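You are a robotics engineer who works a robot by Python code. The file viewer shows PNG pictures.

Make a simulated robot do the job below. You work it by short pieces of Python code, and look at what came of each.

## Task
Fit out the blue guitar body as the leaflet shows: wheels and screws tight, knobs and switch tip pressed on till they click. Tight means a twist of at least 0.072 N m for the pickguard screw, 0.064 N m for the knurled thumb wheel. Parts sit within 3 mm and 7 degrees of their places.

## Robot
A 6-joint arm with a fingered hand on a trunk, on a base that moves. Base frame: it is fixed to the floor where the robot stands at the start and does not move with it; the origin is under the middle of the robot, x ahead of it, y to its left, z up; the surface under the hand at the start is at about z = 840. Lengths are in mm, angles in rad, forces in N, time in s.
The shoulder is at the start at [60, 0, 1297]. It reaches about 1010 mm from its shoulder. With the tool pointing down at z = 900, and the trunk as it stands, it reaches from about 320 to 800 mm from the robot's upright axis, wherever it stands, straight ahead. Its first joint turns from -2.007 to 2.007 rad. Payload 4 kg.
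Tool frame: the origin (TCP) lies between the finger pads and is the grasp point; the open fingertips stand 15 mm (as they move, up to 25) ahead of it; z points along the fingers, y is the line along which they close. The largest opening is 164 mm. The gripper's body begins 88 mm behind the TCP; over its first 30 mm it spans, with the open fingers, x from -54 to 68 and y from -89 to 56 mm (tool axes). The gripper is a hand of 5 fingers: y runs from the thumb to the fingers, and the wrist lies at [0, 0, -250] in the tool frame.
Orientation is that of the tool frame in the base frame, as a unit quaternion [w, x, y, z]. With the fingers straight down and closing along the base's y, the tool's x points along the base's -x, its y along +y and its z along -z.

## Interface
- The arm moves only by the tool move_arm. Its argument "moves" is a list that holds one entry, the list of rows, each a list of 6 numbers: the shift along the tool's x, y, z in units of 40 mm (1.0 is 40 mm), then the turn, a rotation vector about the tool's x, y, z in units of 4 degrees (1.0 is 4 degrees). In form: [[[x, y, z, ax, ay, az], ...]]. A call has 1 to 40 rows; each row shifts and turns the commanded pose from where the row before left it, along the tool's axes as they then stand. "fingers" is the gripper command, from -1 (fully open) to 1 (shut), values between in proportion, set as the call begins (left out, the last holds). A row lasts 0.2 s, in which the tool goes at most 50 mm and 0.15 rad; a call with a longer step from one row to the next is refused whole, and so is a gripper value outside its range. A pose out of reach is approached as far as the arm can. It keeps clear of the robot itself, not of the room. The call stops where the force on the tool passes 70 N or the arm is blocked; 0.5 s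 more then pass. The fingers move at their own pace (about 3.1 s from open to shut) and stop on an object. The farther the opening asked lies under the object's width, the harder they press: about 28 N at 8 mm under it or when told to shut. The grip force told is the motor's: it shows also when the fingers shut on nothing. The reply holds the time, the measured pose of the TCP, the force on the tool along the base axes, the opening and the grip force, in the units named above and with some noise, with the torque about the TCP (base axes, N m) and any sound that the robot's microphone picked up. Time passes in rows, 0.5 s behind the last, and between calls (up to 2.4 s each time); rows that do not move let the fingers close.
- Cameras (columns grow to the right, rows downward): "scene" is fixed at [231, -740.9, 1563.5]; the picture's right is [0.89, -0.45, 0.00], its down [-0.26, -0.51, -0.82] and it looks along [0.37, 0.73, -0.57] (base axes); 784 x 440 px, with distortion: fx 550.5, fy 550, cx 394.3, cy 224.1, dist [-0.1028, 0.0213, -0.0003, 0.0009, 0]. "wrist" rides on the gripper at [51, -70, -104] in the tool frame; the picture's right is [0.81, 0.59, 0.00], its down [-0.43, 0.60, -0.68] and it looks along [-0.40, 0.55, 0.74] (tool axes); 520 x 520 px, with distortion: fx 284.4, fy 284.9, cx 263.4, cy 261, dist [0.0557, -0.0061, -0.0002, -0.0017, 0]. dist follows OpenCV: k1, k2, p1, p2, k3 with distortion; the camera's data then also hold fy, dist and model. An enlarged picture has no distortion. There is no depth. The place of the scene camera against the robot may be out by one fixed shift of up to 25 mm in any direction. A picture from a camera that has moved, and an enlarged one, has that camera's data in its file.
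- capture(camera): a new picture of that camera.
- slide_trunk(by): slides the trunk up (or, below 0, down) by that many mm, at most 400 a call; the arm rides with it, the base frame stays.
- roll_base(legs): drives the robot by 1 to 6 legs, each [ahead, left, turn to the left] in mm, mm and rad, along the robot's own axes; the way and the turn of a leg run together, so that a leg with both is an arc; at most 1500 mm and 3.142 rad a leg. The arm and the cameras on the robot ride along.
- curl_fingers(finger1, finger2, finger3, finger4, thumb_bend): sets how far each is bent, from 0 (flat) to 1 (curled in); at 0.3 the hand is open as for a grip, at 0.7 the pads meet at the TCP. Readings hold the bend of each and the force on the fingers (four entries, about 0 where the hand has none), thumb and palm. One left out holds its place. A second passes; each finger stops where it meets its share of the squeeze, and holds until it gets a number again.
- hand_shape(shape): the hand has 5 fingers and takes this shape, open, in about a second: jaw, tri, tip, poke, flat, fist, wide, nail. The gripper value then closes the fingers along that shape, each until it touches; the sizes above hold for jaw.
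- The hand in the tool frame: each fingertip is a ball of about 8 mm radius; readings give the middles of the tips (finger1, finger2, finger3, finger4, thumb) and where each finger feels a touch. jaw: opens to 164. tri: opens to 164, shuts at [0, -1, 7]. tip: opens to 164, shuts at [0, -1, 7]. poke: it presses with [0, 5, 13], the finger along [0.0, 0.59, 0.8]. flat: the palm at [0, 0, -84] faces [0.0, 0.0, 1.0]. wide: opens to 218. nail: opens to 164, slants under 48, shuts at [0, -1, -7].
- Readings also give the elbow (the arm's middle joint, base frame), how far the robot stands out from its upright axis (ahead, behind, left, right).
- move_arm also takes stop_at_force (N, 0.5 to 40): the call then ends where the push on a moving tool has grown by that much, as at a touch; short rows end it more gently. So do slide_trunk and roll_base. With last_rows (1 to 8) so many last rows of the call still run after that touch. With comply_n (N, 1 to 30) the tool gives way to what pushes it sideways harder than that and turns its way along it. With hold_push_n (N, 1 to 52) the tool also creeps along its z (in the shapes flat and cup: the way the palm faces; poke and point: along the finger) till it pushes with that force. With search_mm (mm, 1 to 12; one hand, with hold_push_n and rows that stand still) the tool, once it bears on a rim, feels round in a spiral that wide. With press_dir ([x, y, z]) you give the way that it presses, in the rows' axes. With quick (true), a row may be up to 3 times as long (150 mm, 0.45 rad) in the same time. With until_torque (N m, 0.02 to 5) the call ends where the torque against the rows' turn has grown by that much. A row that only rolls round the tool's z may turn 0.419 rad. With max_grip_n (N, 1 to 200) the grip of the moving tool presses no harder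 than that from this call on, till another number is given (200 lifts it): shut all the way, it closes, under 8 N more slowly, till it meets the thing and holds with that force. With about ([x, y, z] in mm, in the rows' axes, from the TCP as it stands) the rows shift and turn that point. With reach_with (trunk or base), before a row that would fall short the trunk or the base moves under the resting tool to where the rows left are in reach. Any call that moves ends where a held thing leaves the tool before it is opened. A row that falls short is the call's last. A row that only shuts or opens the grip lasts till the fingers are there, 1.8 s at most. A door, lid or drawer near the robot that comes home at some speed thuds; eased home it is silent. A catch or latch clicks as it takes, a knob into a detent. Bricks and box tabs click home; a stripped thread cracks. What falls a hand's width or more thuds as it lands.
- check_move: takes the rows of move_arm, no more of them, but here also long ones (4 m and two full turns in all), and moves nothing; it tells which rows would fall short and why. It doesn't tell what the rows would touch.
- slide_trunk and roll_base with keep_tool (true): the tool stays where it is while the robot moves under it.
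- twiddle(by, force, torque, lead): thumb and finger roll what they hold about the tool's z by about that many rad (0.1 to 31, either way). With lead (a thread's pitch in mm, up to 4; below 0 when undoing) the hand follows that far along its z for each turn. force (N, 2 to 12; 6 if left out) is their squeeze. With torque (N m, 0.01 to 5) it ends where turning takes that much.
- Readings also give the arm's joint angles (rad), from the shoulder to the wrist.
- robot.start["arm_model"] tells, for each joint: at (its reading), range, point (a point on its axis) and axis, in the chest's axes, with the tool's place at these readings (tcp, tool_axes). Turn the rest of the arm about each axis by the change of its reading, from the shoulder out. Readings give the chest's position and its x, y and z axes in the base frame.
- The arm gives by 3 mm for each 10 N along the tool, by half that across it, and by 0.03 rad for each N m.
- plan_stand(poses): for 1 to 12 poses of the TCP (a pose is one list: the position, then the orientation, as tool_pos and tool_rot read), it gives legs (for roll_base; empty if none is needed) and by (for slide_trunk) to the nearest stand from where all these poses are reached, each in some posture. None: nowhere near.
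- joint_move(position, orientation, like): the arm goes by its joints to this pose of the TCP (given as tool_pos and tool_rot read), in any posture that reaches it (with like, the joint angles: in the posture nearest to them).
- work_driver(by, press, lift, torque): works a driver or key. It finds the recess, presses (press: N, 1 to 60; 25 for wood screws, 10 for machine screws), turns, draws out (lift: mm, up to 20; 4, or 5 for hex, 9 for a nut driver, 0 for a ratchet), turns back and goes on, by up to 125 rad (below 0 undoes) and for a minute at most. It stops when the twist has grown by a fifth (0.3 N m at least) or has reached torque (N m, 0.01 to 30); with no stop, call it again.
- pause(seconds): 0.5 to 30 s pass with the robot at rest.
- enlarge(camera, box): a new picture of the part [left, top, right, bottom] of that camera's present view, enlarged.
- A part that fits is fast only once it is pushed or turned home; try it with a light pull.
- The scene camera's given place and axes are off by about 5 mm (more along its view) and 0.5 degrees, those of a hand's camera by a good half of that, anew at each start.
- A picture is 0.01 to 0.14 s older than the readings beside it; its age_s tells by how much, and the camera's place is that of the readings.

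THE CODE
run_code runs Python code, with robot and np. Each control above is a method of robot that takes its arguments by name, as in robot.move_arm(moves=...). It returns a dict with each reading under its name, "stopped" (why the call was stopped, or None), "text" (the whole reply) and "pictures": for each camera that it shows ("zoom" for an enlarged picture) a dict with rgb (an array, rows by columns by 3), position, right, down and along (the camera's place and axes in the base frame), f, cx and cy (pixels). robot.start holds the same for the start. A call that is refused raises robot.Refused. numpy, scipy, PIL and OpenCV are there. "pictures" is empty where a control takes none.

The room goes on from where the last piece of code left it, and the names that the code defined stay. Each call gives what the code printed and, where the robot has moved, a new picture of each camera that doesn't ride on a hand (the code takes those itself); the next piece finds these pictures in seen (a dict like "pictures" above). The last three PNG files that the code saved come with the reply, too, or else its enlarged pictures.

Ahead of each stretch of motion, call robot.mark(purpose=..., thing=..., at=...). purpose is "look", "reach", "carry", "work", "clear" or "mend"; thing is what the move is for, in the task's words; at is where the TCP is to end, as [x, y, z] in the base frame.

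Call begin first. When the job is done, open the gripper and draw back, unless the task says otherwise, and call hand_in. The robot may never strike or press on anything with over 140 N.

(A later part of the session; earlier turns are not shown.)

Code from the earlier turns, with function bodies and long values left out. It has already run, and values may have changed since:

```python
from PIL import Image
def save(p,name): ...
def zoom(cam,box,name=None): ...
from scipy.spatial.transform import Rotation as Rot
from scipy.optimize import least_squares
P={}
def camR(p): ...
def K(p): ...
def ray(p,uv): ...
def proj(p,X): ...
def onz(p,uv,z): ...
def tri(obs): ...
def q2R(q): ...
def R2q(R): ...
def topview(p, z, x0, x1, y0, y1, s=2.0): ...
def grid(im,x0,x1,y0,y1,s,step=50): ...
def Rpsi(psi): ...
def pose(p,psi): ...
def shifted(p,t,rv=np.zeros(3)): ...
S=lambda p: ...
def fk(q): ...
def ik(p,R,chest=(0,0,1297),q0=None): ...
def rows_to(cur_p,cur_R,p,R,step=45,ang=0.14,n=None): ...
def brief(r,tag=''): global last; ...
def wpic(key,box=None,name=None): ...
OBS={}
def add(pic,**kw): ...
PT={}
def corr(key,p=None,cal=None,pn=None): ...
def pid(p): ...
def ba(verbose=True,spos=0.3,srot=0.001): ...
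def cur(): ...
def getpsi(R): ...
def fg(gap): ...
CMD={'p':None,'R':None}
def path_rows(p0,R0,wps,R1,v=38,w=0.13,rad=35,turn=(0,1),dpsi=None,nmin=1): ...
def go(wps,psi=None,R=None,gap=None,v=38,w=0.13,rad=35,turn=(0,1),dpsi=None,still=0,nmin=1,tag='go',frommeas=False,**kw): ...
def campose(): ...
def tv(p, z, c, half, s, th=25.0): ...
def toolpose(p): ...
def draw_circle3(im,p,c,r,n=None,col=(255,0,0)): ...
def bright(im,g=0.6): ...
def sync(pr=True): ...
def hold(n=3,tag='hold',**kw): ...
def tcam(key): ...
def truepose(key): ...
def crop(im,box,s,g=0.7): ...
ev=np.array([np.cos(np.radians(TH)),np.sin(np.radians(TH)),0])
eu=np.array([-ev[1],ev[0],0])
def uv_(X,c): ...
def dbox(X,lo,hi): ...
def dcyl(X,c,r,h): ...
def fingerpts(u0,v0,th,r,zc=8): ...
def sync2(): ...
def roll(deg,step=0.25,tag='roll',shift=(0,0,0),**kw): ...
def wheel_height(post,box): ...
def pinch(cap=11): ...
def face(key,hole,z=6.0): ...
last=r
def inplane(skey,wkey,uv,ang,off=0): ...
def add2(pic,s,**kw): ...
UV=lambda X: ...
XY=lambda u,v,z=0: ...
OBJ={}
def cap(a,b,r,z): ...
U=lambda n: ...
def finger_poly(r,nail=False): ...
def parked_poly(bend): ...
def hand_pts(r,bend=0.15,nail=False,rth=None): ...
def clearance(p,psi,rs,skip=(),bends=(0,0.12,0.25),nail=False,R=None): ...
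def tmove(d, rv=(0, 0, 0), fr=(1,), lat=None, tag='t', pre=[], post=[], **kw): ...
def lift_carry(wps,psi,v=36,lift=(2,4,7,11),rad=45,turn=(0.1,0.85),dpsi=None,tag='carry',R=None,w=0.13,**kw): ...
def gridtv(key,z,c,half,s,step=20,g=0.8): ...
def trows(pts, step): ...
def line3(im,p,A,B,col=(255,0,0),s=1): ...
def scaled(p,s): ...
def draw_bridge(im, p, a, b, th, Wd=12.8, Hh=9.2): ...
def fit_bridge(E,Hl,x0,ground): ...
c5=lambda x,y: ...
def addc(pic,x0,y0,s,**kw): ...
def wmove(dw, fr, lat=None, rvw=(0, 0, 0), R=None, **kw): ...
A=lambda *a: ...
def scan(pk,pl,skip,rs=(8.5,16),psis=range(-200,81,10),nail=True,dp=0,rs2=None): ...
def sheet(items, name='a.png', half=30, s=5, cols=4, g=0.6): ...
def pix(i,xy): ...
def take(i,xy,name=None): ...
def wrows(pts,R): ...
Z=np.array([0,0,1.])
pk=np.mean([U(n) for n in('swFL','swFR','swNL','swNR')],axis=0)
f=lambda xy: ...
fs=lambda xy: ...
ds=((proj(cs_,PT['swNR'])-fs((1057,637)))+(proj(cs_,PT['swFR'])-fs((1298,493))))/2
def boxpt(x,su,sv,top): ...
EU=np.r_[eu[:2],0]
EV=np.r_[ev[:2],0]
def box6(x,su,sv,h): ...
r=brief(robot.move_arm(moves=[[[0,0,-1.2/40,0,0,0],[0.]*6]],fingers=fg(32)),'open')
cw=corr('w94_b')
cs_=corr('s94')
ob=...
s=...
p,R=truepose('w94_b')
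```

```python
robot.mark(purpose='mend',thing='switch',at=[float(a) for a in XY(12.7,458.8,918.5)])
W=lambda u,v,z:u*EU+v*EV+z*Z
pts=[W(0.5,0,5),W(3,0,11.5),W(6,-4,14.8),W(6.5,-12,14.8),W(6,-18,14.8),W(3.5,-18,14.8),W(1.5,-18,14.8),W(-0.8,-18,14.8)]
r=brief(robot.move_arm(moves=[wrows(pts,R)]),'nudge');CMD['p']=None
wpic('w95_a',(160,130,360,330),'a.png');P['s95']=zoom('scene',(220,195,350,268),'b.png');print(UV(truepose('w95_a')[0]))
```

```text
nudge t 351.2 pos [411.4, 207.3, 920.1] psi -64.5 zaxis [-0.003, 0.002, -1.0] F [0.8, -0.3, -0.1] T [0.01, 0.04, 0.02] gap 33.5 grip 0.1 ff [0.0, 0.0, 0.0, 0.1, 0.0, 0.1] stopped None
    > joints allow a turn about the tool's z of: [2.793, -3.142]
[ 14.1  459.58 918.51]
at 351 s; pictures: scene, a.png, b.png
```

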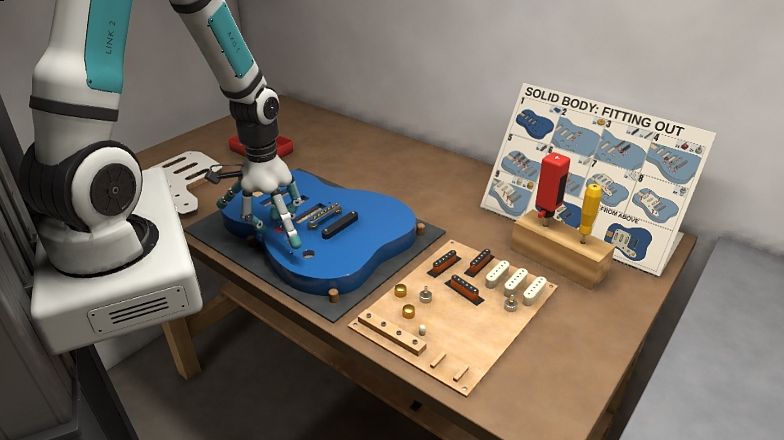

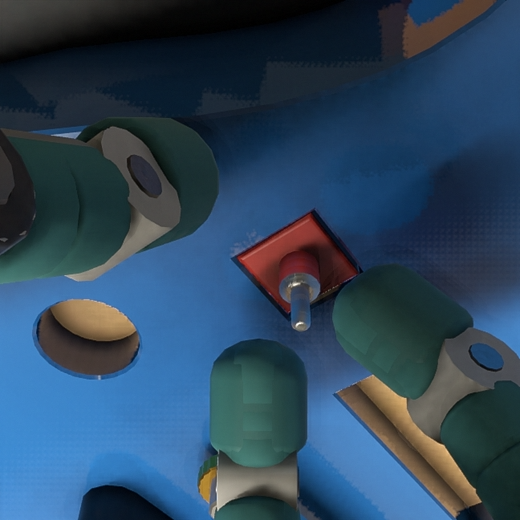

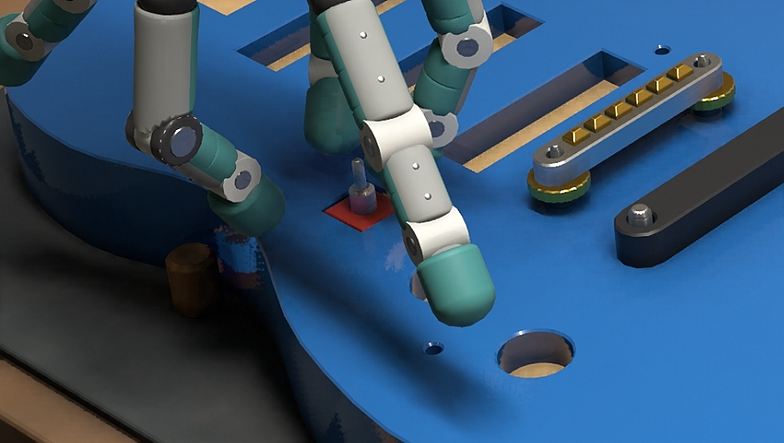

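```python
add('w95_a',swT4=(302,327),potA=(88,340));add('s95',swT4=(358,161));ba(verbose=False,spos=0.8,srot=0.003);print(U('swT4'),U('potA'),U('potB'))
s4=U('swT4');OBJ['switch']=[(s4[:2],s4[:2],4.5,897),(s4[:2],s4[:2],2,908.7)]
p1=U('pot1T');p2=U('pot2T');hA=U('potA');hB=U('potB')
def scan2(p,skip,rs,psis=range(-200,81,10),nail=False,bends=(0,0.12,0.25)):
    print([(psi,)+clearance(p,psi,rs,skip=skip,nail=nail,bends=bends)[0][1:] for psi in psis])
scan2(XY(p1[0],p1[1],877),('pot1',),(9.4,17));scan2(XY(hA[0],hA[1],907),(),(9.4,17))
OBJ['potA']=[(hA[:2],hA[:2],4,907.5)];sav=OBJ.pop('pot1')
scan2(XY(p2[0],p2[1],877),('pot2',),(9.4,17));scan2(XY(hB[0],hB[1],907),(),(9.4,17))
OBJ['pot1']=sav;del OBJ['potA']
```

```text
wrist [ 3.3  -0.45  1.19] [ 0.17 -0.28 -0.19] sd [0.25 0.56 0.7 ] [0.07 0.08 0.07]
scene [ -0.94   9.78 -20.59] [0.31 0.24 0.5 ] cost 95.98759661002475 1084
  off w3_b p1b [-3.56  1.2 ]
[ 12.9  477.37 908.53] [-41.55 465.66 888.75] [-94.64 455.73 888.83]
[(-200, 'pu3', 7.8), (-190, 'pu2', 10.8), (-180, 'pu2', 10.1), (-170, 'pu1', 9.4), (-160, 'pu1', -1.8), (-150, 'pu1', -1.8), (-140, 'block', 6.3), (-130, 'block', 6.9), (-120, 'block', 7.5), (-110, 'tip', 5.5), (-100, 'tip', 5.2), (-90, 'tip', 15.0), (-80, 'knobB', 16.4), (-70, 'knobB', 15.5), (-60, 'knobB', 15.5), (-50, 'knobB', 16.5), (-40, 'knobB', 18.3), (-30, 'block', 16.9), (-20, 'pu3', 6.4), (-10, 'pu3', -1.8), (0, 'pu3', -0.9), (10, 'pu3', 4.8), (20, 'block', 7.1), (30, 'tip', 8.7), (40, 'tip', 4.2), (50, 'pu1', 3.4), (60, 'pu1', -1.8), (70, 'pu1', -0.2), (80, 'pu1', 11.6)]
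[(-200, 'tail', -7.5), (-190, 'tail', -5.1), (-180, 'bridge', 0.0), (-170, 'bridge', -8.5), (-160, 'bridge', 2.5), (-150, 'switch', 17.3), (-140, 'tail', 21.0), (-130, 'bridge', 19.4), (-120, 'bridge', 15.1), (-110, 'bridge', 11.9), (-100, 'bridge', 10.5), (-90, 'bridge', 11.0), (-80, 'bridge', 13.4), (-70, 'bridge', 17.2), (-60, 'bridge', 20.3), (-50, 'bridge', 15.9), (-40, 'bridge', 12.4), (-30, 'bridge', 10.6), (-20, 'bridge', 10.7), (-10, 'bridge', 12.7), (0, 'tail', 7.9), (10, 'tail', -5.0), (20, 'tail', -7.5), (30, 'tail', 1.4), (40, 'bridge', -6.4), (50, 'bridge', -7.0), (60, 'bridge', 8.9), (70, 'switch', 18.7), (80, 'tail', 21.0)]
[(-200, 'cov2', 2.2), (-190, 'cov3', -2.1), (-180, 'cov3', -2.2), (-170, 'cov2', 4.3), (-160, 'cov2', -3.2), (-150, 'cov2', -0.1), (-140, 'cov1', -3.3), (-130, 'cov1', -3.3), (-120, 'cov1', -1.2), (-110, 'cov3', 1.8), (-100, 'cov3', 4.1), (-90, 'cov3', 4.4), (-80, 'pu3', -1.8), (-70, 'pu3', -1.8), (-60, 'cov3', -0.2), (-50, 'cov3', 0.1), (-40, 'cov3', 1.5), (-30, 'cov3', 3.6), (-20, 'cov2', 5.0), (-10, 'cov2', 3.0), (0, 'cov2', 1.9), (10, 'cov2', 1.8), (20, 'cov2', 2.7), (30, 'cov3', -3.2), (40, 'cov3', 1.0), (50, 'cov2', -0.3), (60, 'cov2', -3.2), (70, 'cov3', 1.0), (80, 'cov1', -3.3)]
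[(-200, 'potA', 21.7), (-190, 'potA', 17.5), (-180, 'tail', 7.1), (-170, 'tail', -7.5), (-160, 'tail', -7.5), (-150, 'bridge', -0.7), (-140, 'bridge', -8.5), (-130, 'bridge', -6.7), (-120, 'posts', 4.2), (-110, 'posts', 18.8), (-100, 'switch', 1.2), (-90, 'switch', -1.4), (-80, 'switch', 17.0), (-70, 'tail', 21.8), (-60, 'potA', 23.6), (-50, 'potA', 19.1), (-40, 'potA', 15.5), (-30, 'potA', 13.1), (-20, 'potA', 12.5), (-10, 'potA', 13.7), (0, 'potA', 16.4), (10, 'potA', 20.4), (20, 'potA', 19.9), (30, 'potA', 16.1), (40, 'tail', 0.4), (50, 'tail', -7.5), (60, 'tail', -1.5), (70, 'bridge', -6.8), (80, 'bridge', -8.5)]
at 351 s; pictures: none, as the robot has not moved
```

```python
robot.mark(purpose='reach',thing='pot',at=[float(a) for a in XY(p1[0],p1[1],877)])
c0,_=sync2()
r=go([c0+[0,0,18],XY(p1[0],p1[1],938),XY(p1[0],p1[1],900)],psi=-64.9,gap=20,v=36,rad=30)
wpic('w96_a',(160,130,360,330),'a.png');wpic('w96',name='b.png')
sheet([('w96_a','pot1T'),('w96','pot2T'),('w96','tipT'),('w96','p1b'),('w96','p2b'),('w96','c3b'),('w96','c2a'),('w96','p3a')],name='c.png')
```

```text
go t 354.3 pos [620.9, -69.4, 902.8] psi -64.4 zaxis [0.003, 0.001, -1.0] F [-0.4, 0.1, -0.5] T [-0.01, -0.04, 0.01] gap 20.9 grip 0.0 ff [0.0, 0.0, 0.1, 0.0, 0.0, 0.1] stopped None
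    > joints allow a turn about the tool's z of: [3.491, -2.443]
    err [ 3.54 -0.8   2.8 ]
0 w96_a pot1T cross at [153, 154]
1 w96 pot2T cross at [450, 154]
2 w96 tipT cross at [752, 152]
3 w96 p1b cross at [1052, 151]
4 w96 p2b cross at [153, 453]
5 w96 c3b cross at [454, 450]
6 w96 c2a cross at [750, 453]
7 w96 p3a cross at [1050, 454]
at 354 s; pictures: scene, a.png, b.png, c.png
```

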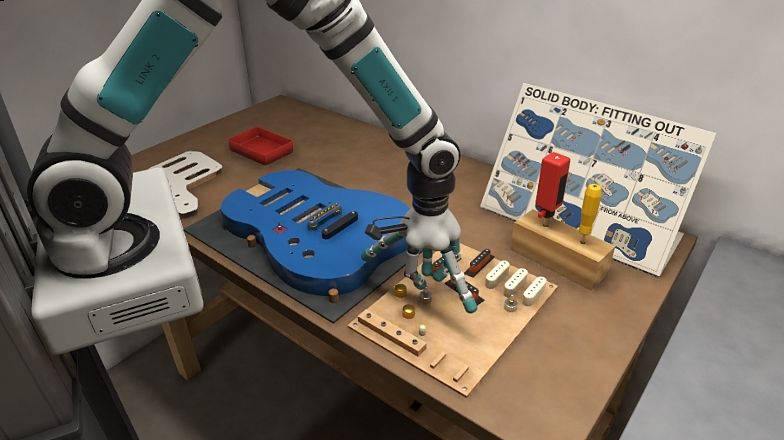

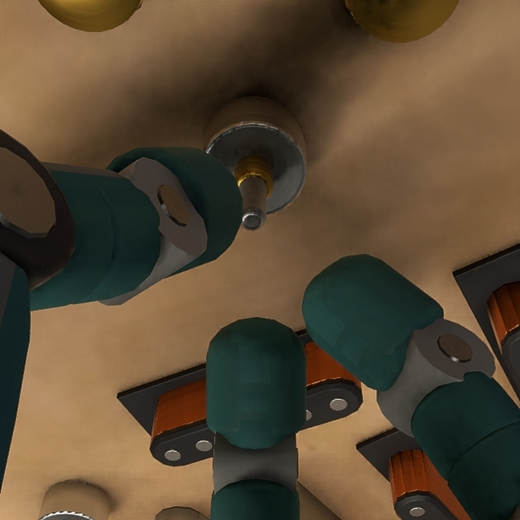

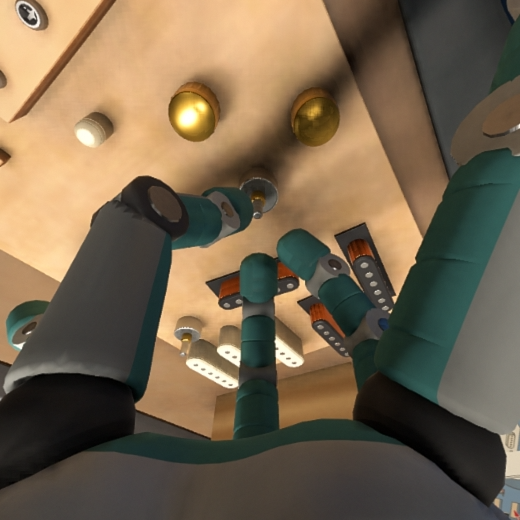

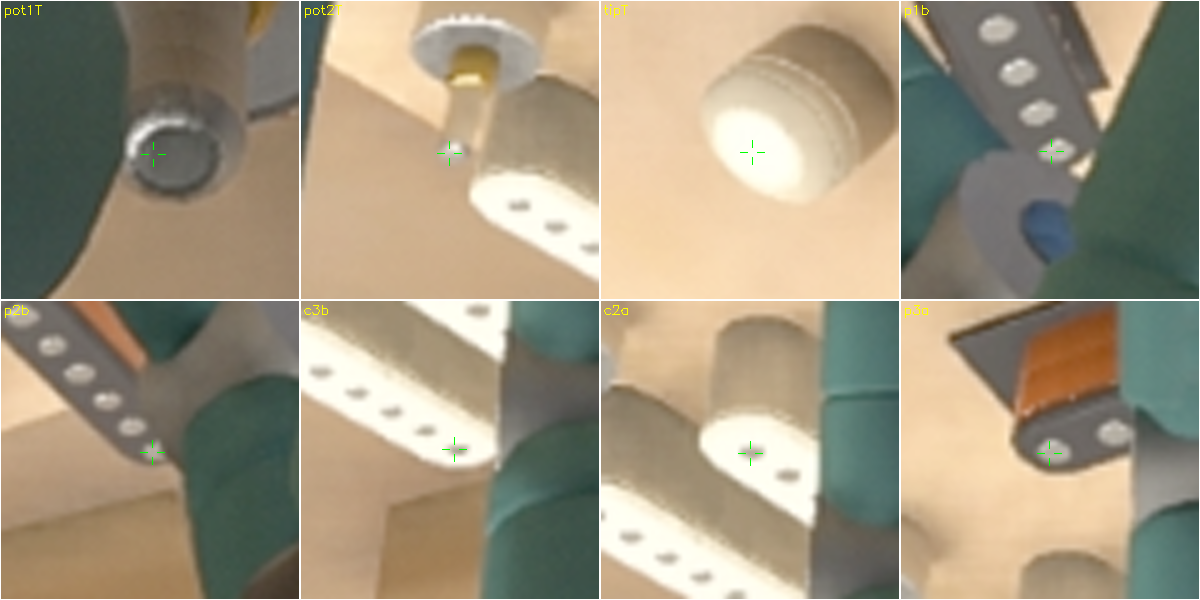

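```python
for i,xy in[(1,(452,155)),(2,(755,155)),(3,(1056,152)),(5,(456,450)),(6,(752,453)),(7,(1053,452))]: take(i,xy)
ba(verbose=False,spos=0.8,srot=0.003)
p,R=truepose('w96_a');X=onz(corr('w96_a'),pix(0,(174,161)),877.5);print(UV(p),UV(X),R.T@(X-p),getpsi(R),R[:,2])
d=np.r_[X[:2],877.0]-p
rvw=np.degrees(Rot.from_matrix(Rpsi(-64.9)@R.T).as_rotvec());print(d,rvw)
r=wmove(d,fr=(0.1,0.27,0.3,0.22,0.11),lat=(0.7,0.3),rvw=rvw,R=R,tag='down')
wpic('w97_a',(190,190,320,320),'a.png');P['s97']=zoom('scene',(370,260,500,333),'b.png');p,R=truepose('w97_a');print(UV(p),R.T@(X-p),r['fingertips'])
```

```text
wrist [ 3.29 -0.45  1.19] [ 0.17 -0.28 -0.19] sd [0.25 0.56 0.69] [0.07 0.08 0.07]
scene [ -0.95   9.77 -20.59] [0.31 0.24 0.5 ] cost 96.20294775549104 1102
  off w3_b p1b [-3.57  1.23]
[-324.18  531.75  901.56] [-323.64  530.45  877.5 ] [ 0.56 -1.35 24.06] -64.51125539576745 [ 0.  0. -1.]
[ -1.41  -0.06 -24.56] [-0.03  0.13 -0.39]
down t 355.5 pos [619.4, -70.8, 879.0] psi -64.9 zaxis [-0.004, 0.009, -1.0] F [1.4, -1.7, 2.9] T [0.28, 0.3, 0.02] gap 20.9 grip 0.0 ff [3.2, 0.1, 0.0, 0.0, 0.1, 0.0] stopped None
    > touch: [[123.1, -35.2, -10.2], -, -, -, -]
    > joints allow a turn about the tool's z of: [3.491, -2.443]
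[-326.87  530.    876.88] [ 3.24  0.44 -0.59] [[114.0, -36.9, -12.0], [11.2, 14.0, 5.9], [-11.1, 15.0, 6.2], [-113.2, -37.3, -11.1], [-0.6, -18.2, 6.0]]
at 356 s; pictures: scene, a.png, b.png
```

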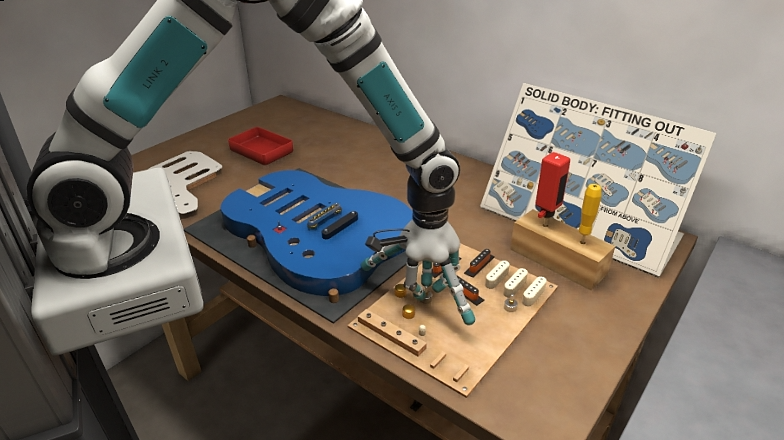

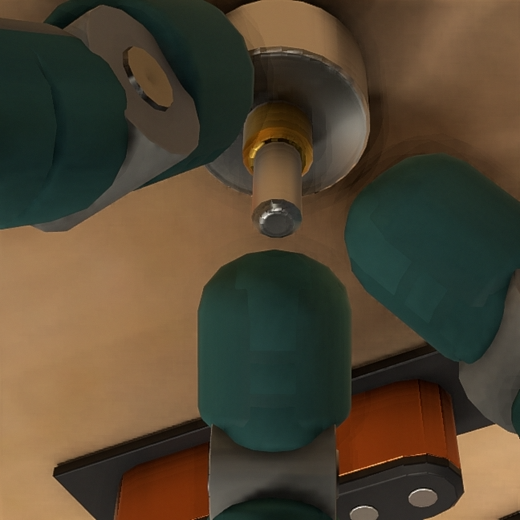

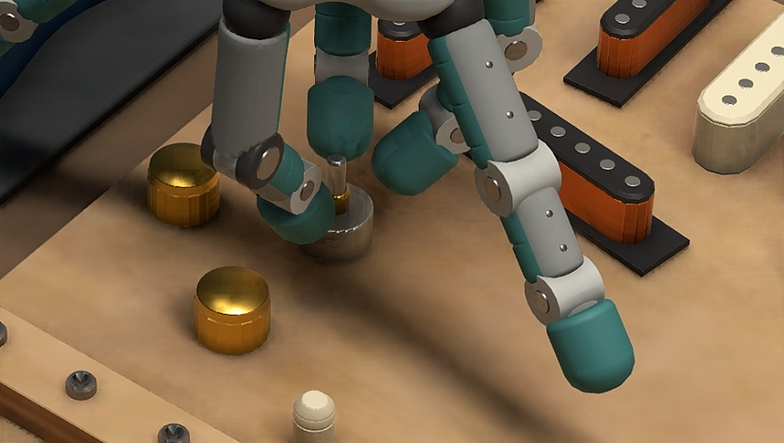

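```python
r=brief(robot.move_arm(moves=[[[0,0,-1.5/40,0,0,3/4],[0,0,0,0,0,6/4],[0.7/40,0,1.5/40,0,0,6/4]]]),'turn');CMD['p']=None
wpic('w98_a',(190,190,320,320),'a.png');p,R=truepose('w98_a');print(UV(p),R.T@(X-p),r['fingertips'],R[:,2])
Image.fromarray(gridtv('s0',888.7,(0,560),(190,270),2.2,20)).save('b.png')
```

```text
turn t 356.6 pos [617.0, -68.5, 879.7] psi -80.0 zaxis [-0.008, 0.006, -1.0] F [-2.6, 0.1, 4.6] T [0.52, 0.24, 0.18] gap 20.9 grip 0.1 ff [4.8, 0.1, 0.0, 0.0, 0.0, 0.0] stopped None
    > touch: [[118.0, -42.6, -8.9], -, -, -, -]
    > joints allow a turn about the tool's z of: [3.316, -2.618]
[-324.24  528.72  878.68] [1.03 1.52 1.18] [[110.9, -36.4, -9.3], [11.2, 14.0, 5.9], [-11.1, 15.0, 6.2], [-113.2, -37.3, -11.1], [-0.6, -18.2, 6.0]] [-0.01  0.01 -1.  ]
at 357 s; pictures: scene, a.png, b.png
```

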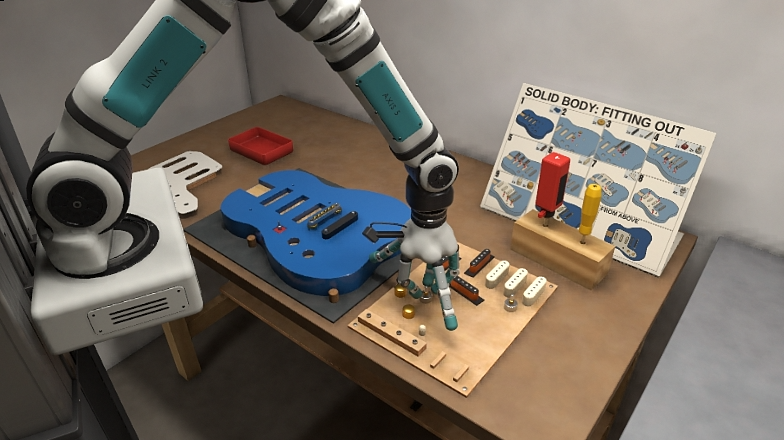

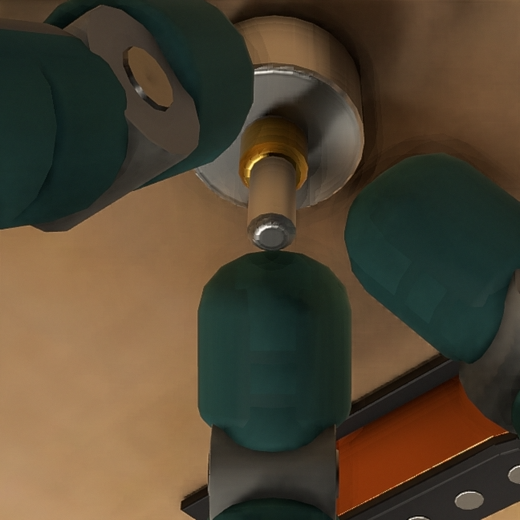

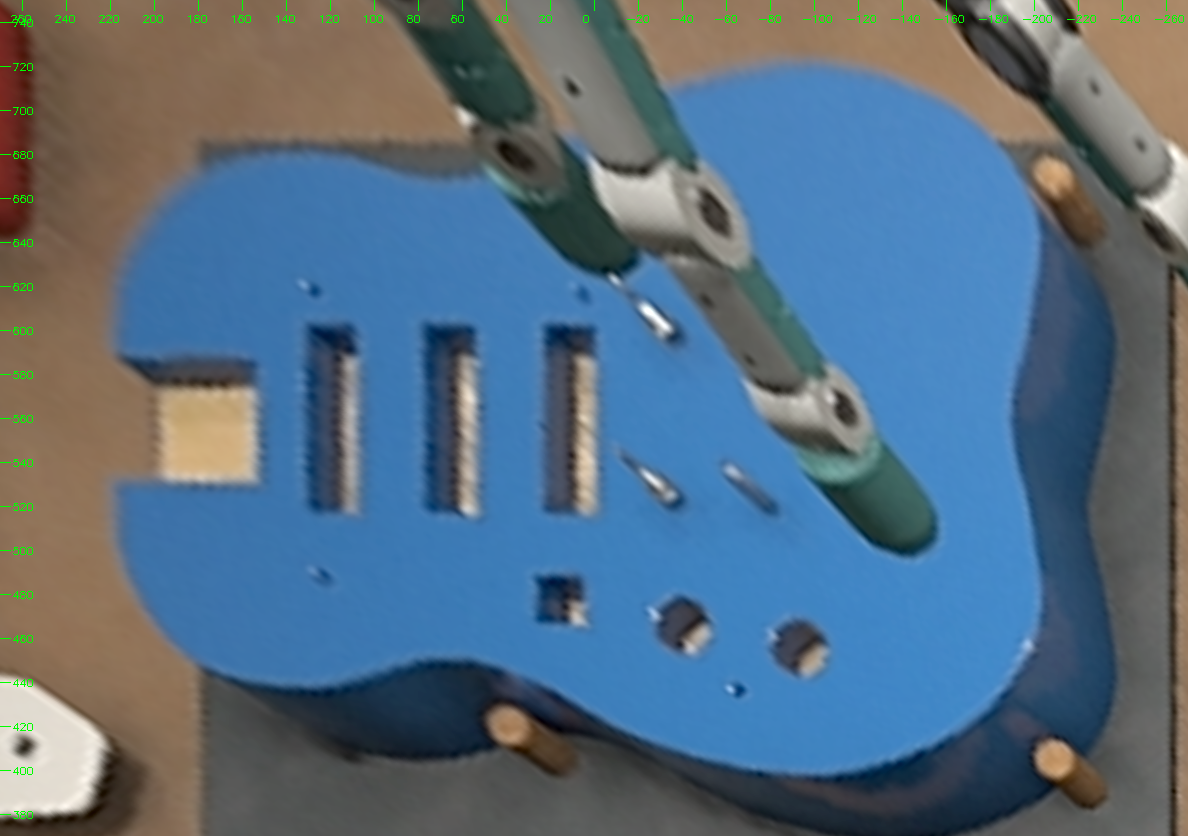

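```python
outl=np.array([(-100,722),(-140,716),(-175,695),(-197,665),(-203,640),(-199,605),(-191,562),(-196,522),(-203,485),(-199,458),(-180,428),(-145,406),(-100,398),(-50,404),(0,423),(35,444),(65,451),(100,444),(140,437),(180,447),(207,477),(217,520),(217,600),(207,645),(180,672),(135,681),(65,669),(20,679),(-40,708),(-100,722)],float)
cen=np.array([-20,560.]);ins=outl+(cen-outl)/np.linalg.norm(cen-outl,axis=1)[:,None]*30
BODY=[(ins[i],ins[i+1],30,888.8) for i in range(len(ins)-1)]
OBJ['body']=BODY
print(clearance(np.r_[X[:2],877],-45,(9.4,18),skip=('pot1',)))
# commanded pose before the deflection: straight down, on the shaft
R0=Rpsi(-79.9);rows=[]
for dz,da in((5,0),(4,3),(1.5,7),(0,8),(0,8),(-3,6),(-4,3),(-3.5,0)): rows.append([0,0,-dz/40,0,0,-da/4])
r=brief(robot.move_arm(moves=[rows]),'turn');CMD['p']=None
wpic('w99_a',(190,190,320,320),'a.png');p,R=truepose('w99_a');print(UV(p),R.T@(X-p),r['fingertips'],R[:,2])
```

```text
[('th', 'knobB', 16.9), ('f1@0.00', 'body', 21.5), ('f2', 'knobA', 23.5), ('f3', 'pu3', 26.9)]
turn t 358.6 pos [618.4, -68.9, 878.1] psi -45.3 zaxis [-0.001, -0.002, -1.0] F [-0.6, 0.1, 0.5] T [-0.02, -0.01, -0.02] gap 20.9 grip 0.1 ff [0.1, 0.0, 0.1, 0.0, 0.0, 0.0] stopped None
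    > joints allow a turn about the tool's z of: [3.84, -2.094]
[-323.11  530.61  877.21] [-0.44 -0.33 -0.29] [[113.1, -36.1, -10.8], [11.2, 14.0, 5.9], [-11.1, 15.0, 6.2], [-113.2, -37.3, -11.1], [-0.6, -18.2, 6.0]] [ 0. -0. -1.]
at 359 s; pictures: scene, a.png
```

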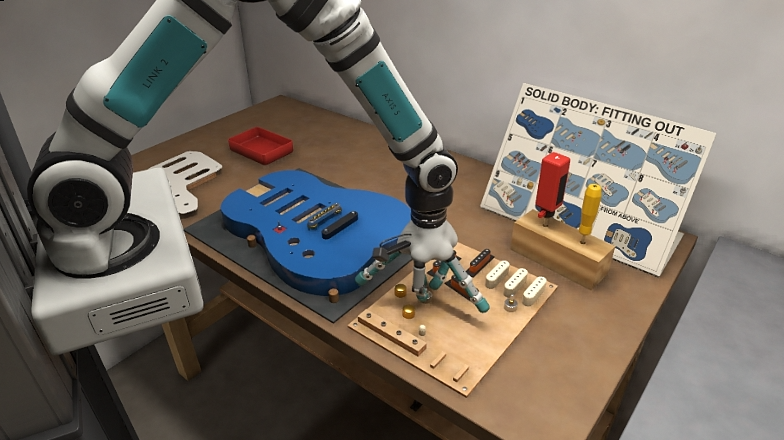

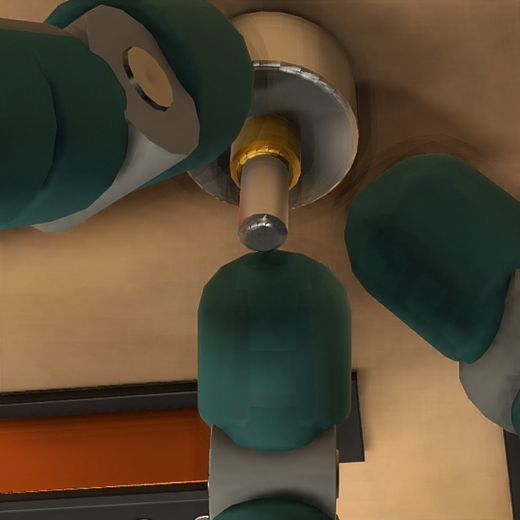

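```python
t=tcam('w99_a');print(onz(t,(262,236),-0.3))
r=hold(4,gap=0,max_grip_n=7,tag='pinch');print(r['fingertips'],r['bend'])
wpic('w100_a',(190,190,320,320),'a.png')
robot.mark(purpose='carry',thing='pot',at=[float(a) for a in XY(hA[0],hA[1],907)])
r=brief(robot.move_arm(moves=[[[0,0,-1.5/40,0,0,0]]*2+[[0.]*6]*2]),'lift');print(r['fingertips'])
wpic('w101_a',(190,190,320,320),'b.png');P['s101']=zoom('scene',(395,275,460,312),'c.png')
```

```text
[-0.99  0.6  -0.3 ]
pinch t 360.9 pos [618.3, -69.2, 878.3] psi -45.3 zaxis [-0.001, -0.002, -1.0] F [-0.8, 0.2, 0.7] T [-0.03, -0.03, -0.01] gap 1.9 grip 7.2 ff [0.0, 4.0, 4.3, 0.0, 6.7, 0.1] stopped None
    > mean force: [0.02, 0.16, 0.25]
    > touch: [-, [1.2, 3.1, 7.0], [-3.8, 4.6, 6.4], -, [-1.2, -1.8, 5.8]]
    > joints allow a turn about the tool's z of: [3.84, -2.094]
[[93.1, -29.9, 2.8], [5.8, 7.5, 7.0], [-7.3, 8.6, 6.0], [-98.7, -32.2, 0.6], [0.2, -6.8, 5.3]] [0.24, 0.69, 0.69, 0.19, 0.71]
lift t 361.9 pos [618.8, -69.6, 880.4] psi -45.3 zaxis [-0.003, -0.001, -1.0] F [0.7, -0.4, 0.0] T [0.0, -0.01, -0.02] gap 1.9 grip 6.8 ff [0.0, 4.3, 4.3, 0.0, 6.6, 0.0] stopped None
    > mean force: [0.4, 0.16, 0.06]
    > touch: [-, [1.1, 3.7, 6.9], [-3.3, 4.0, 6.3], -, [-0.6, -1.2, 6.0]]
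    > joints allow a turn about the tool's z of: [3.84, -2.094]
[[90.2, -29.0, 4.8], [5.8, 7.5, 7.0], [-6.1, 9.1, 6.4], [-95.5, -31.6, 2.0], [0.2, -6.8, 5.3]]
at 362 s; pictures: scene, a.png, b.png, c.png
```

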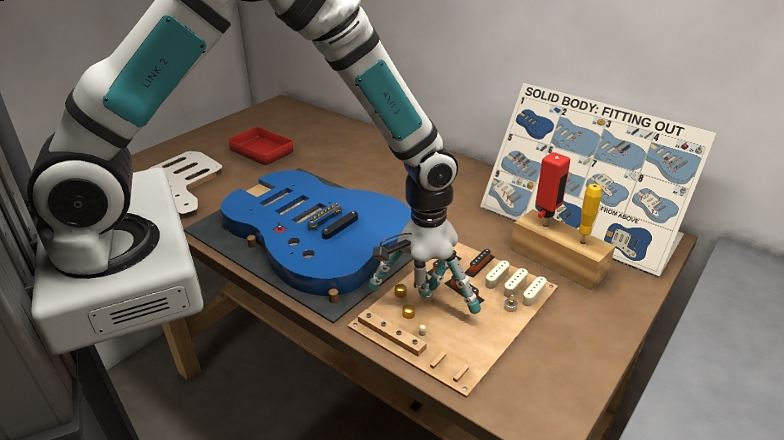

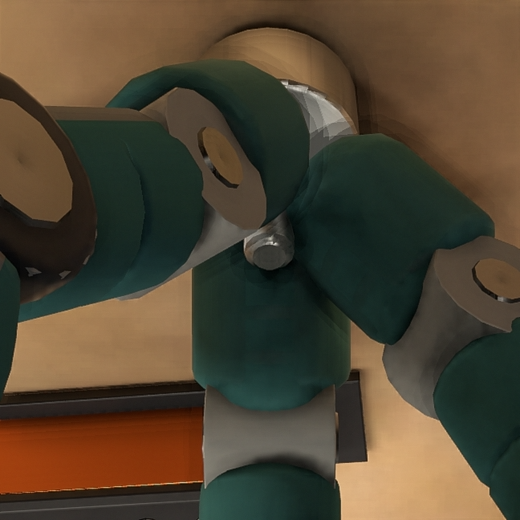

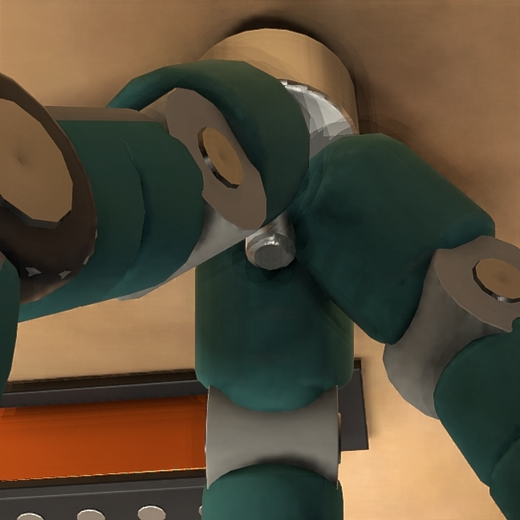

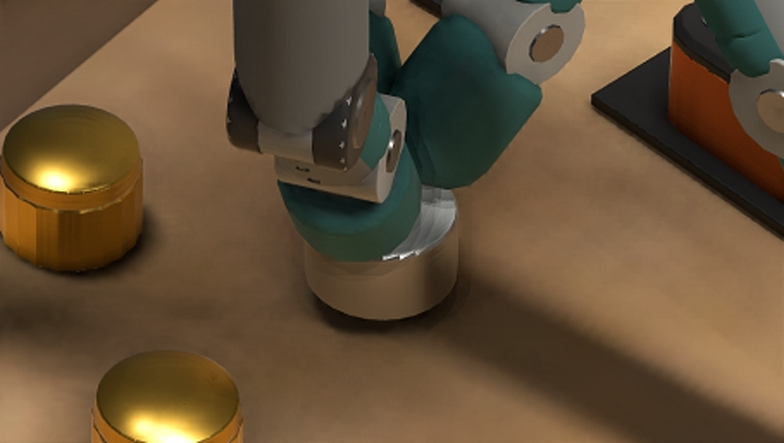

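```python
t=tcam('w101_a');print(onz(t,(269,253),-0.3));off=np.array([-0.6,1.2,0])
tg=XY(hA[0],hA[1],925.5)-Rpsi(-45)@off
r=lift_carry([938,np.r_[tg[:2],938],tg],-45,v=30,lift=(3,6,10),rad=35)
print(r.get('touch'),r['fingertips'])
wpic('w102',name='c.png');wpic('w102_a',(195,150,325,280),'a.png');P['s102']=zoom('scene',(260,215,325,252),'b.png')
```

```text
[-1.91  3.22 -0.3 ]
carry t 365.4 pos [437.2, 161.0, 926.1] psi -44.8 zaxis [0.004, 0.0, -1.0] F [-0.5, 0.4, -0.2] T [-0.05, 0.01, -0.01] gap 1.1 grip 7.0 ff [0.0, 4.1, 3.6, 0.0, 5.7, 0.0] stopped None
    > touch: [-, [1.2, 2.7, 6.8], [-3.3, 4.4, 6.3], -, [-0.7, -1.3, 7.2]]
    > joints allow a turn about the tool's z of: [3.316, -2.618]
    err [-0.84  1.52  0.6 ] [0.27, 0.69, 0.69, 0.2, 0.7]
[None, [1.2, 2.7, 6.8], [-3.3, 4.4, 6.3], None, [-0.7, -1.3, 7.2]] [[90.2, -29.0, 4.8], [5.8, 7.5, 7.0], [-6.1, 9.1, 6.4], [-95.5, -31.6, 2.0], [0.2, -6.8, 5.3]]
at 365 s; pictures: scene, c.png, a.png, b.png
```

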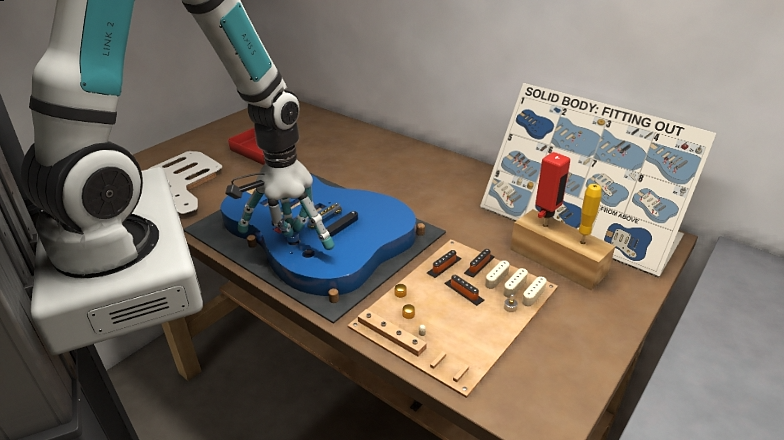

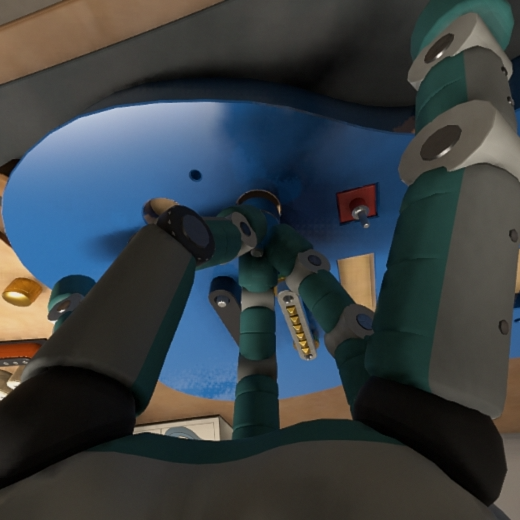

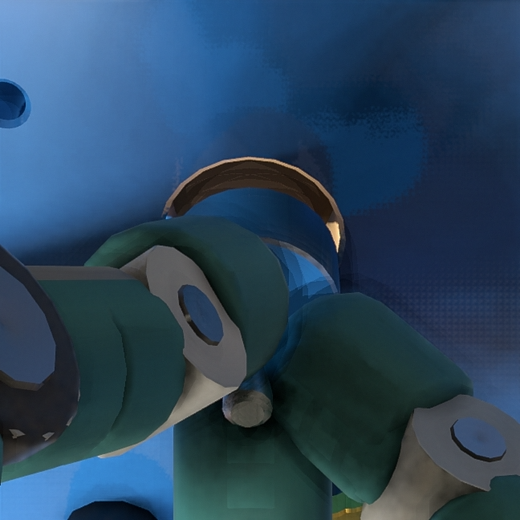

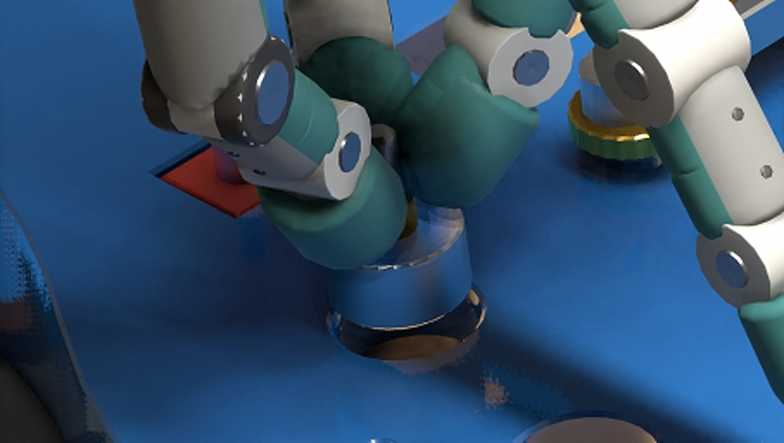

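```python
Image.fromarray(np.hstack([crop(P['w102_a']['rgb'],(150,140,370,300),3,0.5),crop(P['s102']['rgb'],(300,230,520,390),3,0.5)])).save('a.png')
sheet([('w102_a','h_NR'),('w102','swT4'),('w102','studN'),('w102','postF')],name='b.png')
```

```text
0 w102_a h_NR cross at [-8, 154]
1 w102 swT4 cross at [452, 150]
2 w102 studN cross at [751, 150]
3 w102 postF cross at [1051, 152]
at 365 s; pictures: a.png, b.png
```

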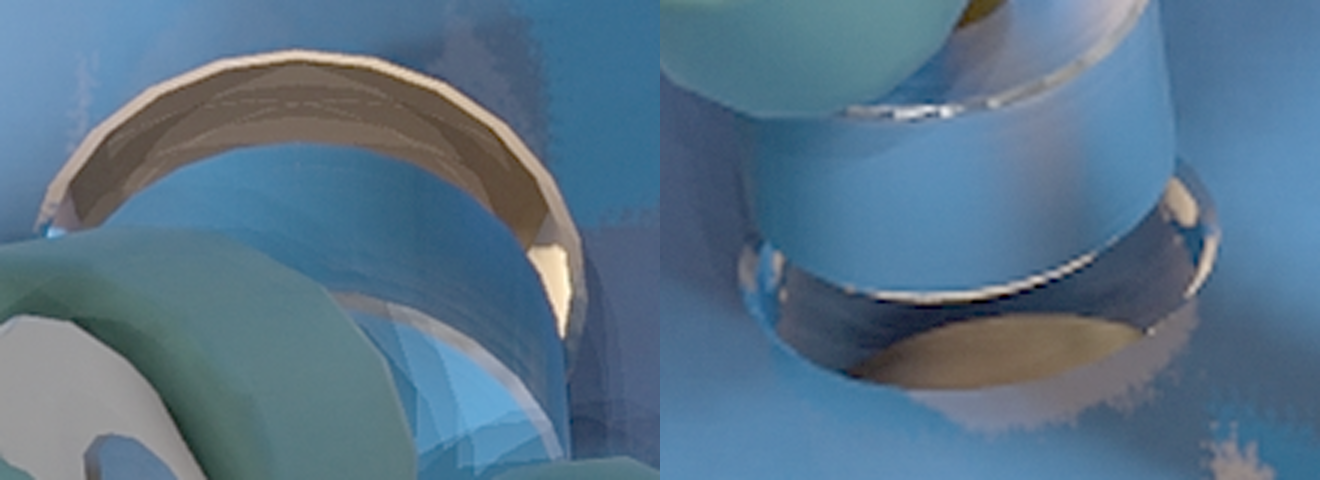

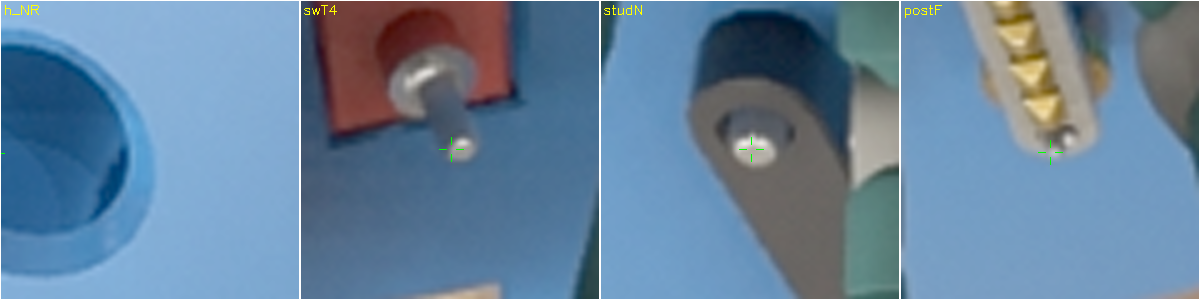

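```python
def circfit(c,pts,z,r=None):
    Xs=onz(c,np.array(pts,float),z)[:,:2]
    x0=np.r_[Xs.mean(0)+(Xs.mean(0)-np.array(c['position'][:2]))*0,12.]
    best=None
    for dx in((5,0),(-5,0),(0,5),(0,-5)):
        s=least_squares(lambda x:np.linalg.norm(Xs-x[:2],axis=1)-(x[2] if r is None else r),x0+np.r_[dx,0])
        if best is None or s.cost<best.cost: best=s
    return np.r_[UV(np.r_[best.x[:2],z])[:2],best.x[2] if r is None else r,np.sqrt(2*best.cost/len(Xs))]
fw_=lambda L:[(np.array(a,float)+.5)/3-.5+[150,140] for a in L];fs_=lambda L:[(np.array(a,float)-[660,0]+.5)/3-.5+[300,230] for a in L]
cw=corr('w102_a');cs_=corr('s102');p,R=truepose('w102_a');print(UV(p))
hw=circfit(cw,fw_([(36,228),(50,185),(88,135),(145,90),(215,60),(295,48),(375,57),(445,80),(503,118),(550,170),(582,240),(587,305)]),888.8);print('hole w',hw)
hs=circfit(cs_,fs_([(738,272),(748,310),(772,345),(1178,155),(1207,185),(1221,235),(1208,280),(1180,312),(850,380),(940,392),(1040,385),(1120,355)]),888.8);print('hole s',hs)
for z in(891,892,893,894,895):
    a=circfit(cw,fw_([(95,225),(130,195),(180,168),(240,149),(300,143),(360,148),(420,168),(480,203),(525,250),(555,310)]),z,11.9)
    b=circfit(cs_,fs_([(768,245),(810,278),(870,298),(930,304),(990,298),(1060,277),(1120,240),(1160,202)]),z-0.3,11.7)
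    print(z,a[:2]-hw[:2],a[3],b[:2]-hs[:2],b[3])
```

```text
[-39.75 463.04 924.99]
hole w [-40.55 465.94  13.38   0.04]
hole s [-41.14 465.67  13.44   0.12]
891 [-0.62  1.87] 0.14767918638670724 [3.92 2.34] 0.10669548273821337
892 [-0.46  1.33] 0.12508090570457156 [2.83 1.48] 0.10792056220415544
893 [-0.3   0.79] 0.10305324205204923 [1.74 0.63] 0.10940881120454259
894 [-0.13  0.25] 0.08176884688291364 [ 0.65 -0.23] 0.11114690565882725
895 [ 0.03 -0.28] 0.06162029191700675 [-0.44 -1.09] 0.1131206292362783
at 365 s; pictures: none, as the robot has not moved
```

```python
r=wmove([0,0,-20],fr=(0.12,0.15,0.15,0.18,0.18,0.12,0.1),R=Rpsi(-45),stop_at_force=3,tag='seat')
print(r.get('touch'),r['fingertips'])
wpic('w103_a',(195,170,325,300),'a.png');P['s103']=zoom('scene',(260,215,325,252),'b.png');print(UV(truepose('w103_a')[0]))
```

```text
seat t 367.8 pos [437.1, 159.3, 907.3] psi -44.8 zaxis [0.005, 0.002, -1.0] F [0.6, 0.1, 2.3] T [-0.01, 0.02, -0.02] gap 1.0 grip 6.9 ff [0.1, 4.4, 4.1, 0.0, 6.3, 0.0] stopped stopped in row 7: the force on the tool changed by as much as was asked; the commanded pose now lies on the row's line, as far along as the tool got
    > touch: [-, [1.3, 3.3, 8.3], [-3.2, 4.2, 6.4], -, [-0.8, -2.0, 6.4]]
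    > joints allow a turn about the tool's z of: [3.316, -2.618]
    > stopped in row 7: the force on the tool changed by as much as was asked; the commanded pose now lies on the row's line, as far along as the tool got
[None, [1.3, 3.3, 8.3], [-3.2, 4.2, 6.4], None, [-0.8, -2.0, 6.4]] [[90.2, -29.0, 4.8], [5.8, 7.5, 7.0], [-6.8, 9.4, 6.2], [-95.5, -31.6, 2.0], [0.2, -6.8, 5.3]]
[-39.52 462.01 906.01]
at 368 s; pictures: scene, a.png, b.png
```

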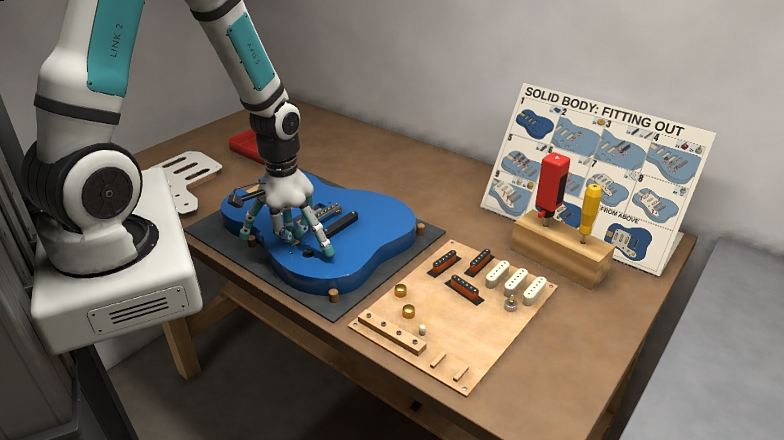

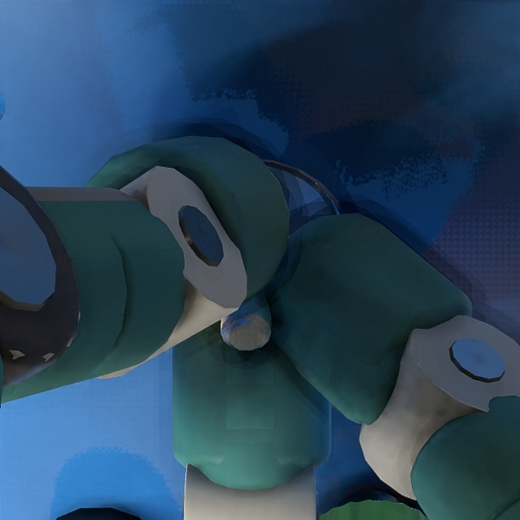

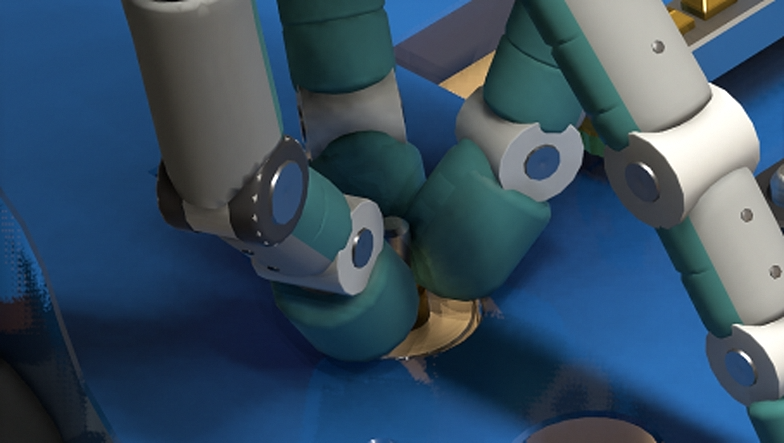

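```python
del OBJ['pot1'];OBJ['potA']=[(hA[:2],hA[:2],4,907.5)]
print(clearance(XY(p2[0],p2[1],877),-20,(9.4,16),skip=('pot2',),bends=(0,0.12,0.27)),clearance(XY(hB[0],hB[1],906),-20,(9.4,16),bends=(0,0.12,0.27)))
c0,_=sync2()
robot.mark(purpose='clear',thing='pot',at=[float(a) for a in c0+[0,0,22]])
r=brief(robot.move_arm(moves=[[[0.]*6,[0,0,-3/40,0,0,0],[0,0,-8/40,0,0,0],[0,0,-11/40,0,0,0]]],fingers=fg(16),max_grip_n=200),'open')
robot.mark(purpose='reach',thing='pot',at=[float(a) for a in XY(p2[0],p2[1],877)])
c0,_=sync2()
r=go([c0+[0,0,14],XY(p2[0],p2[1],940),XY(p2[0],p2[1],899)],psi=-20,v=36,rad=30,turn=(0.1,0.85))
wpic('w104_a',(160,130,360,330),'a.png');wpic('w104',name='b.png')
sheet([('w104_a','pot2T'),('w104','p3a'),('w104','p3b'),('w104','c1a'),('w104','c1b'),('w104','c3b'),('w104','c2b'),('w104','p2a')],name='c.png')
```

```text
[('f3', 'cov2', 5.5), ('f3', 'cov3', 6.7), ('f2', 'cov2', 11.0), ('th', 'cov3', 21.2)] [('th', 'body', 2.7), ('f2', 'body', 2.8), ('f4@0.27', 'body', 4.6), ('f3', 'body', 6.1)]
open t 369.9 pos [435.9, 159.0, 928.3] psi -44.8 zaxis [0.005, 0.002, -1.0] F [0.3, -0.1, -0.4] T [0.02, -0.01, 0.02] gap 16.4 grip 0.0 ff [0.1, 0.0, 0.1, 0.0, 0.1, 0.0] stopped None
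    > joints allow a turn about the tool's z of: [3.316, -2.618]
go t 373.9 pos [746.1, -160.2, 898.9] psi -20.1 zaxis [-0.002, -0.002, -1.0] F [1.3, -0.1, 0.5] T [-0.01, -0.01, -0.01] gap 16.4 grip 0.1 ff [0.1, 0.0, 0.0, 0.1, 0.0, 0.0] stopped None
    > joints allow a turn about the tool's z of: [4.363, -1.571]
    err [ 0.95 -0.64 -0.1 ]
0 w104_a pot2T cross at [153, 154]
1 w104 p3a cross at [450, 153]
2 w104 p3b cross at [753, 154]
3 w104 c1a cross at [1050, 153]
4 w104 c1b cross at [154, 452]
5 w104 c3b cross at [450, 450]
6 w104 c2b cross at [751, 451]
7 w104 p2a cross at [1050, 453]
at 374 s; pictures: scene, a.png, b.png, c.png
```

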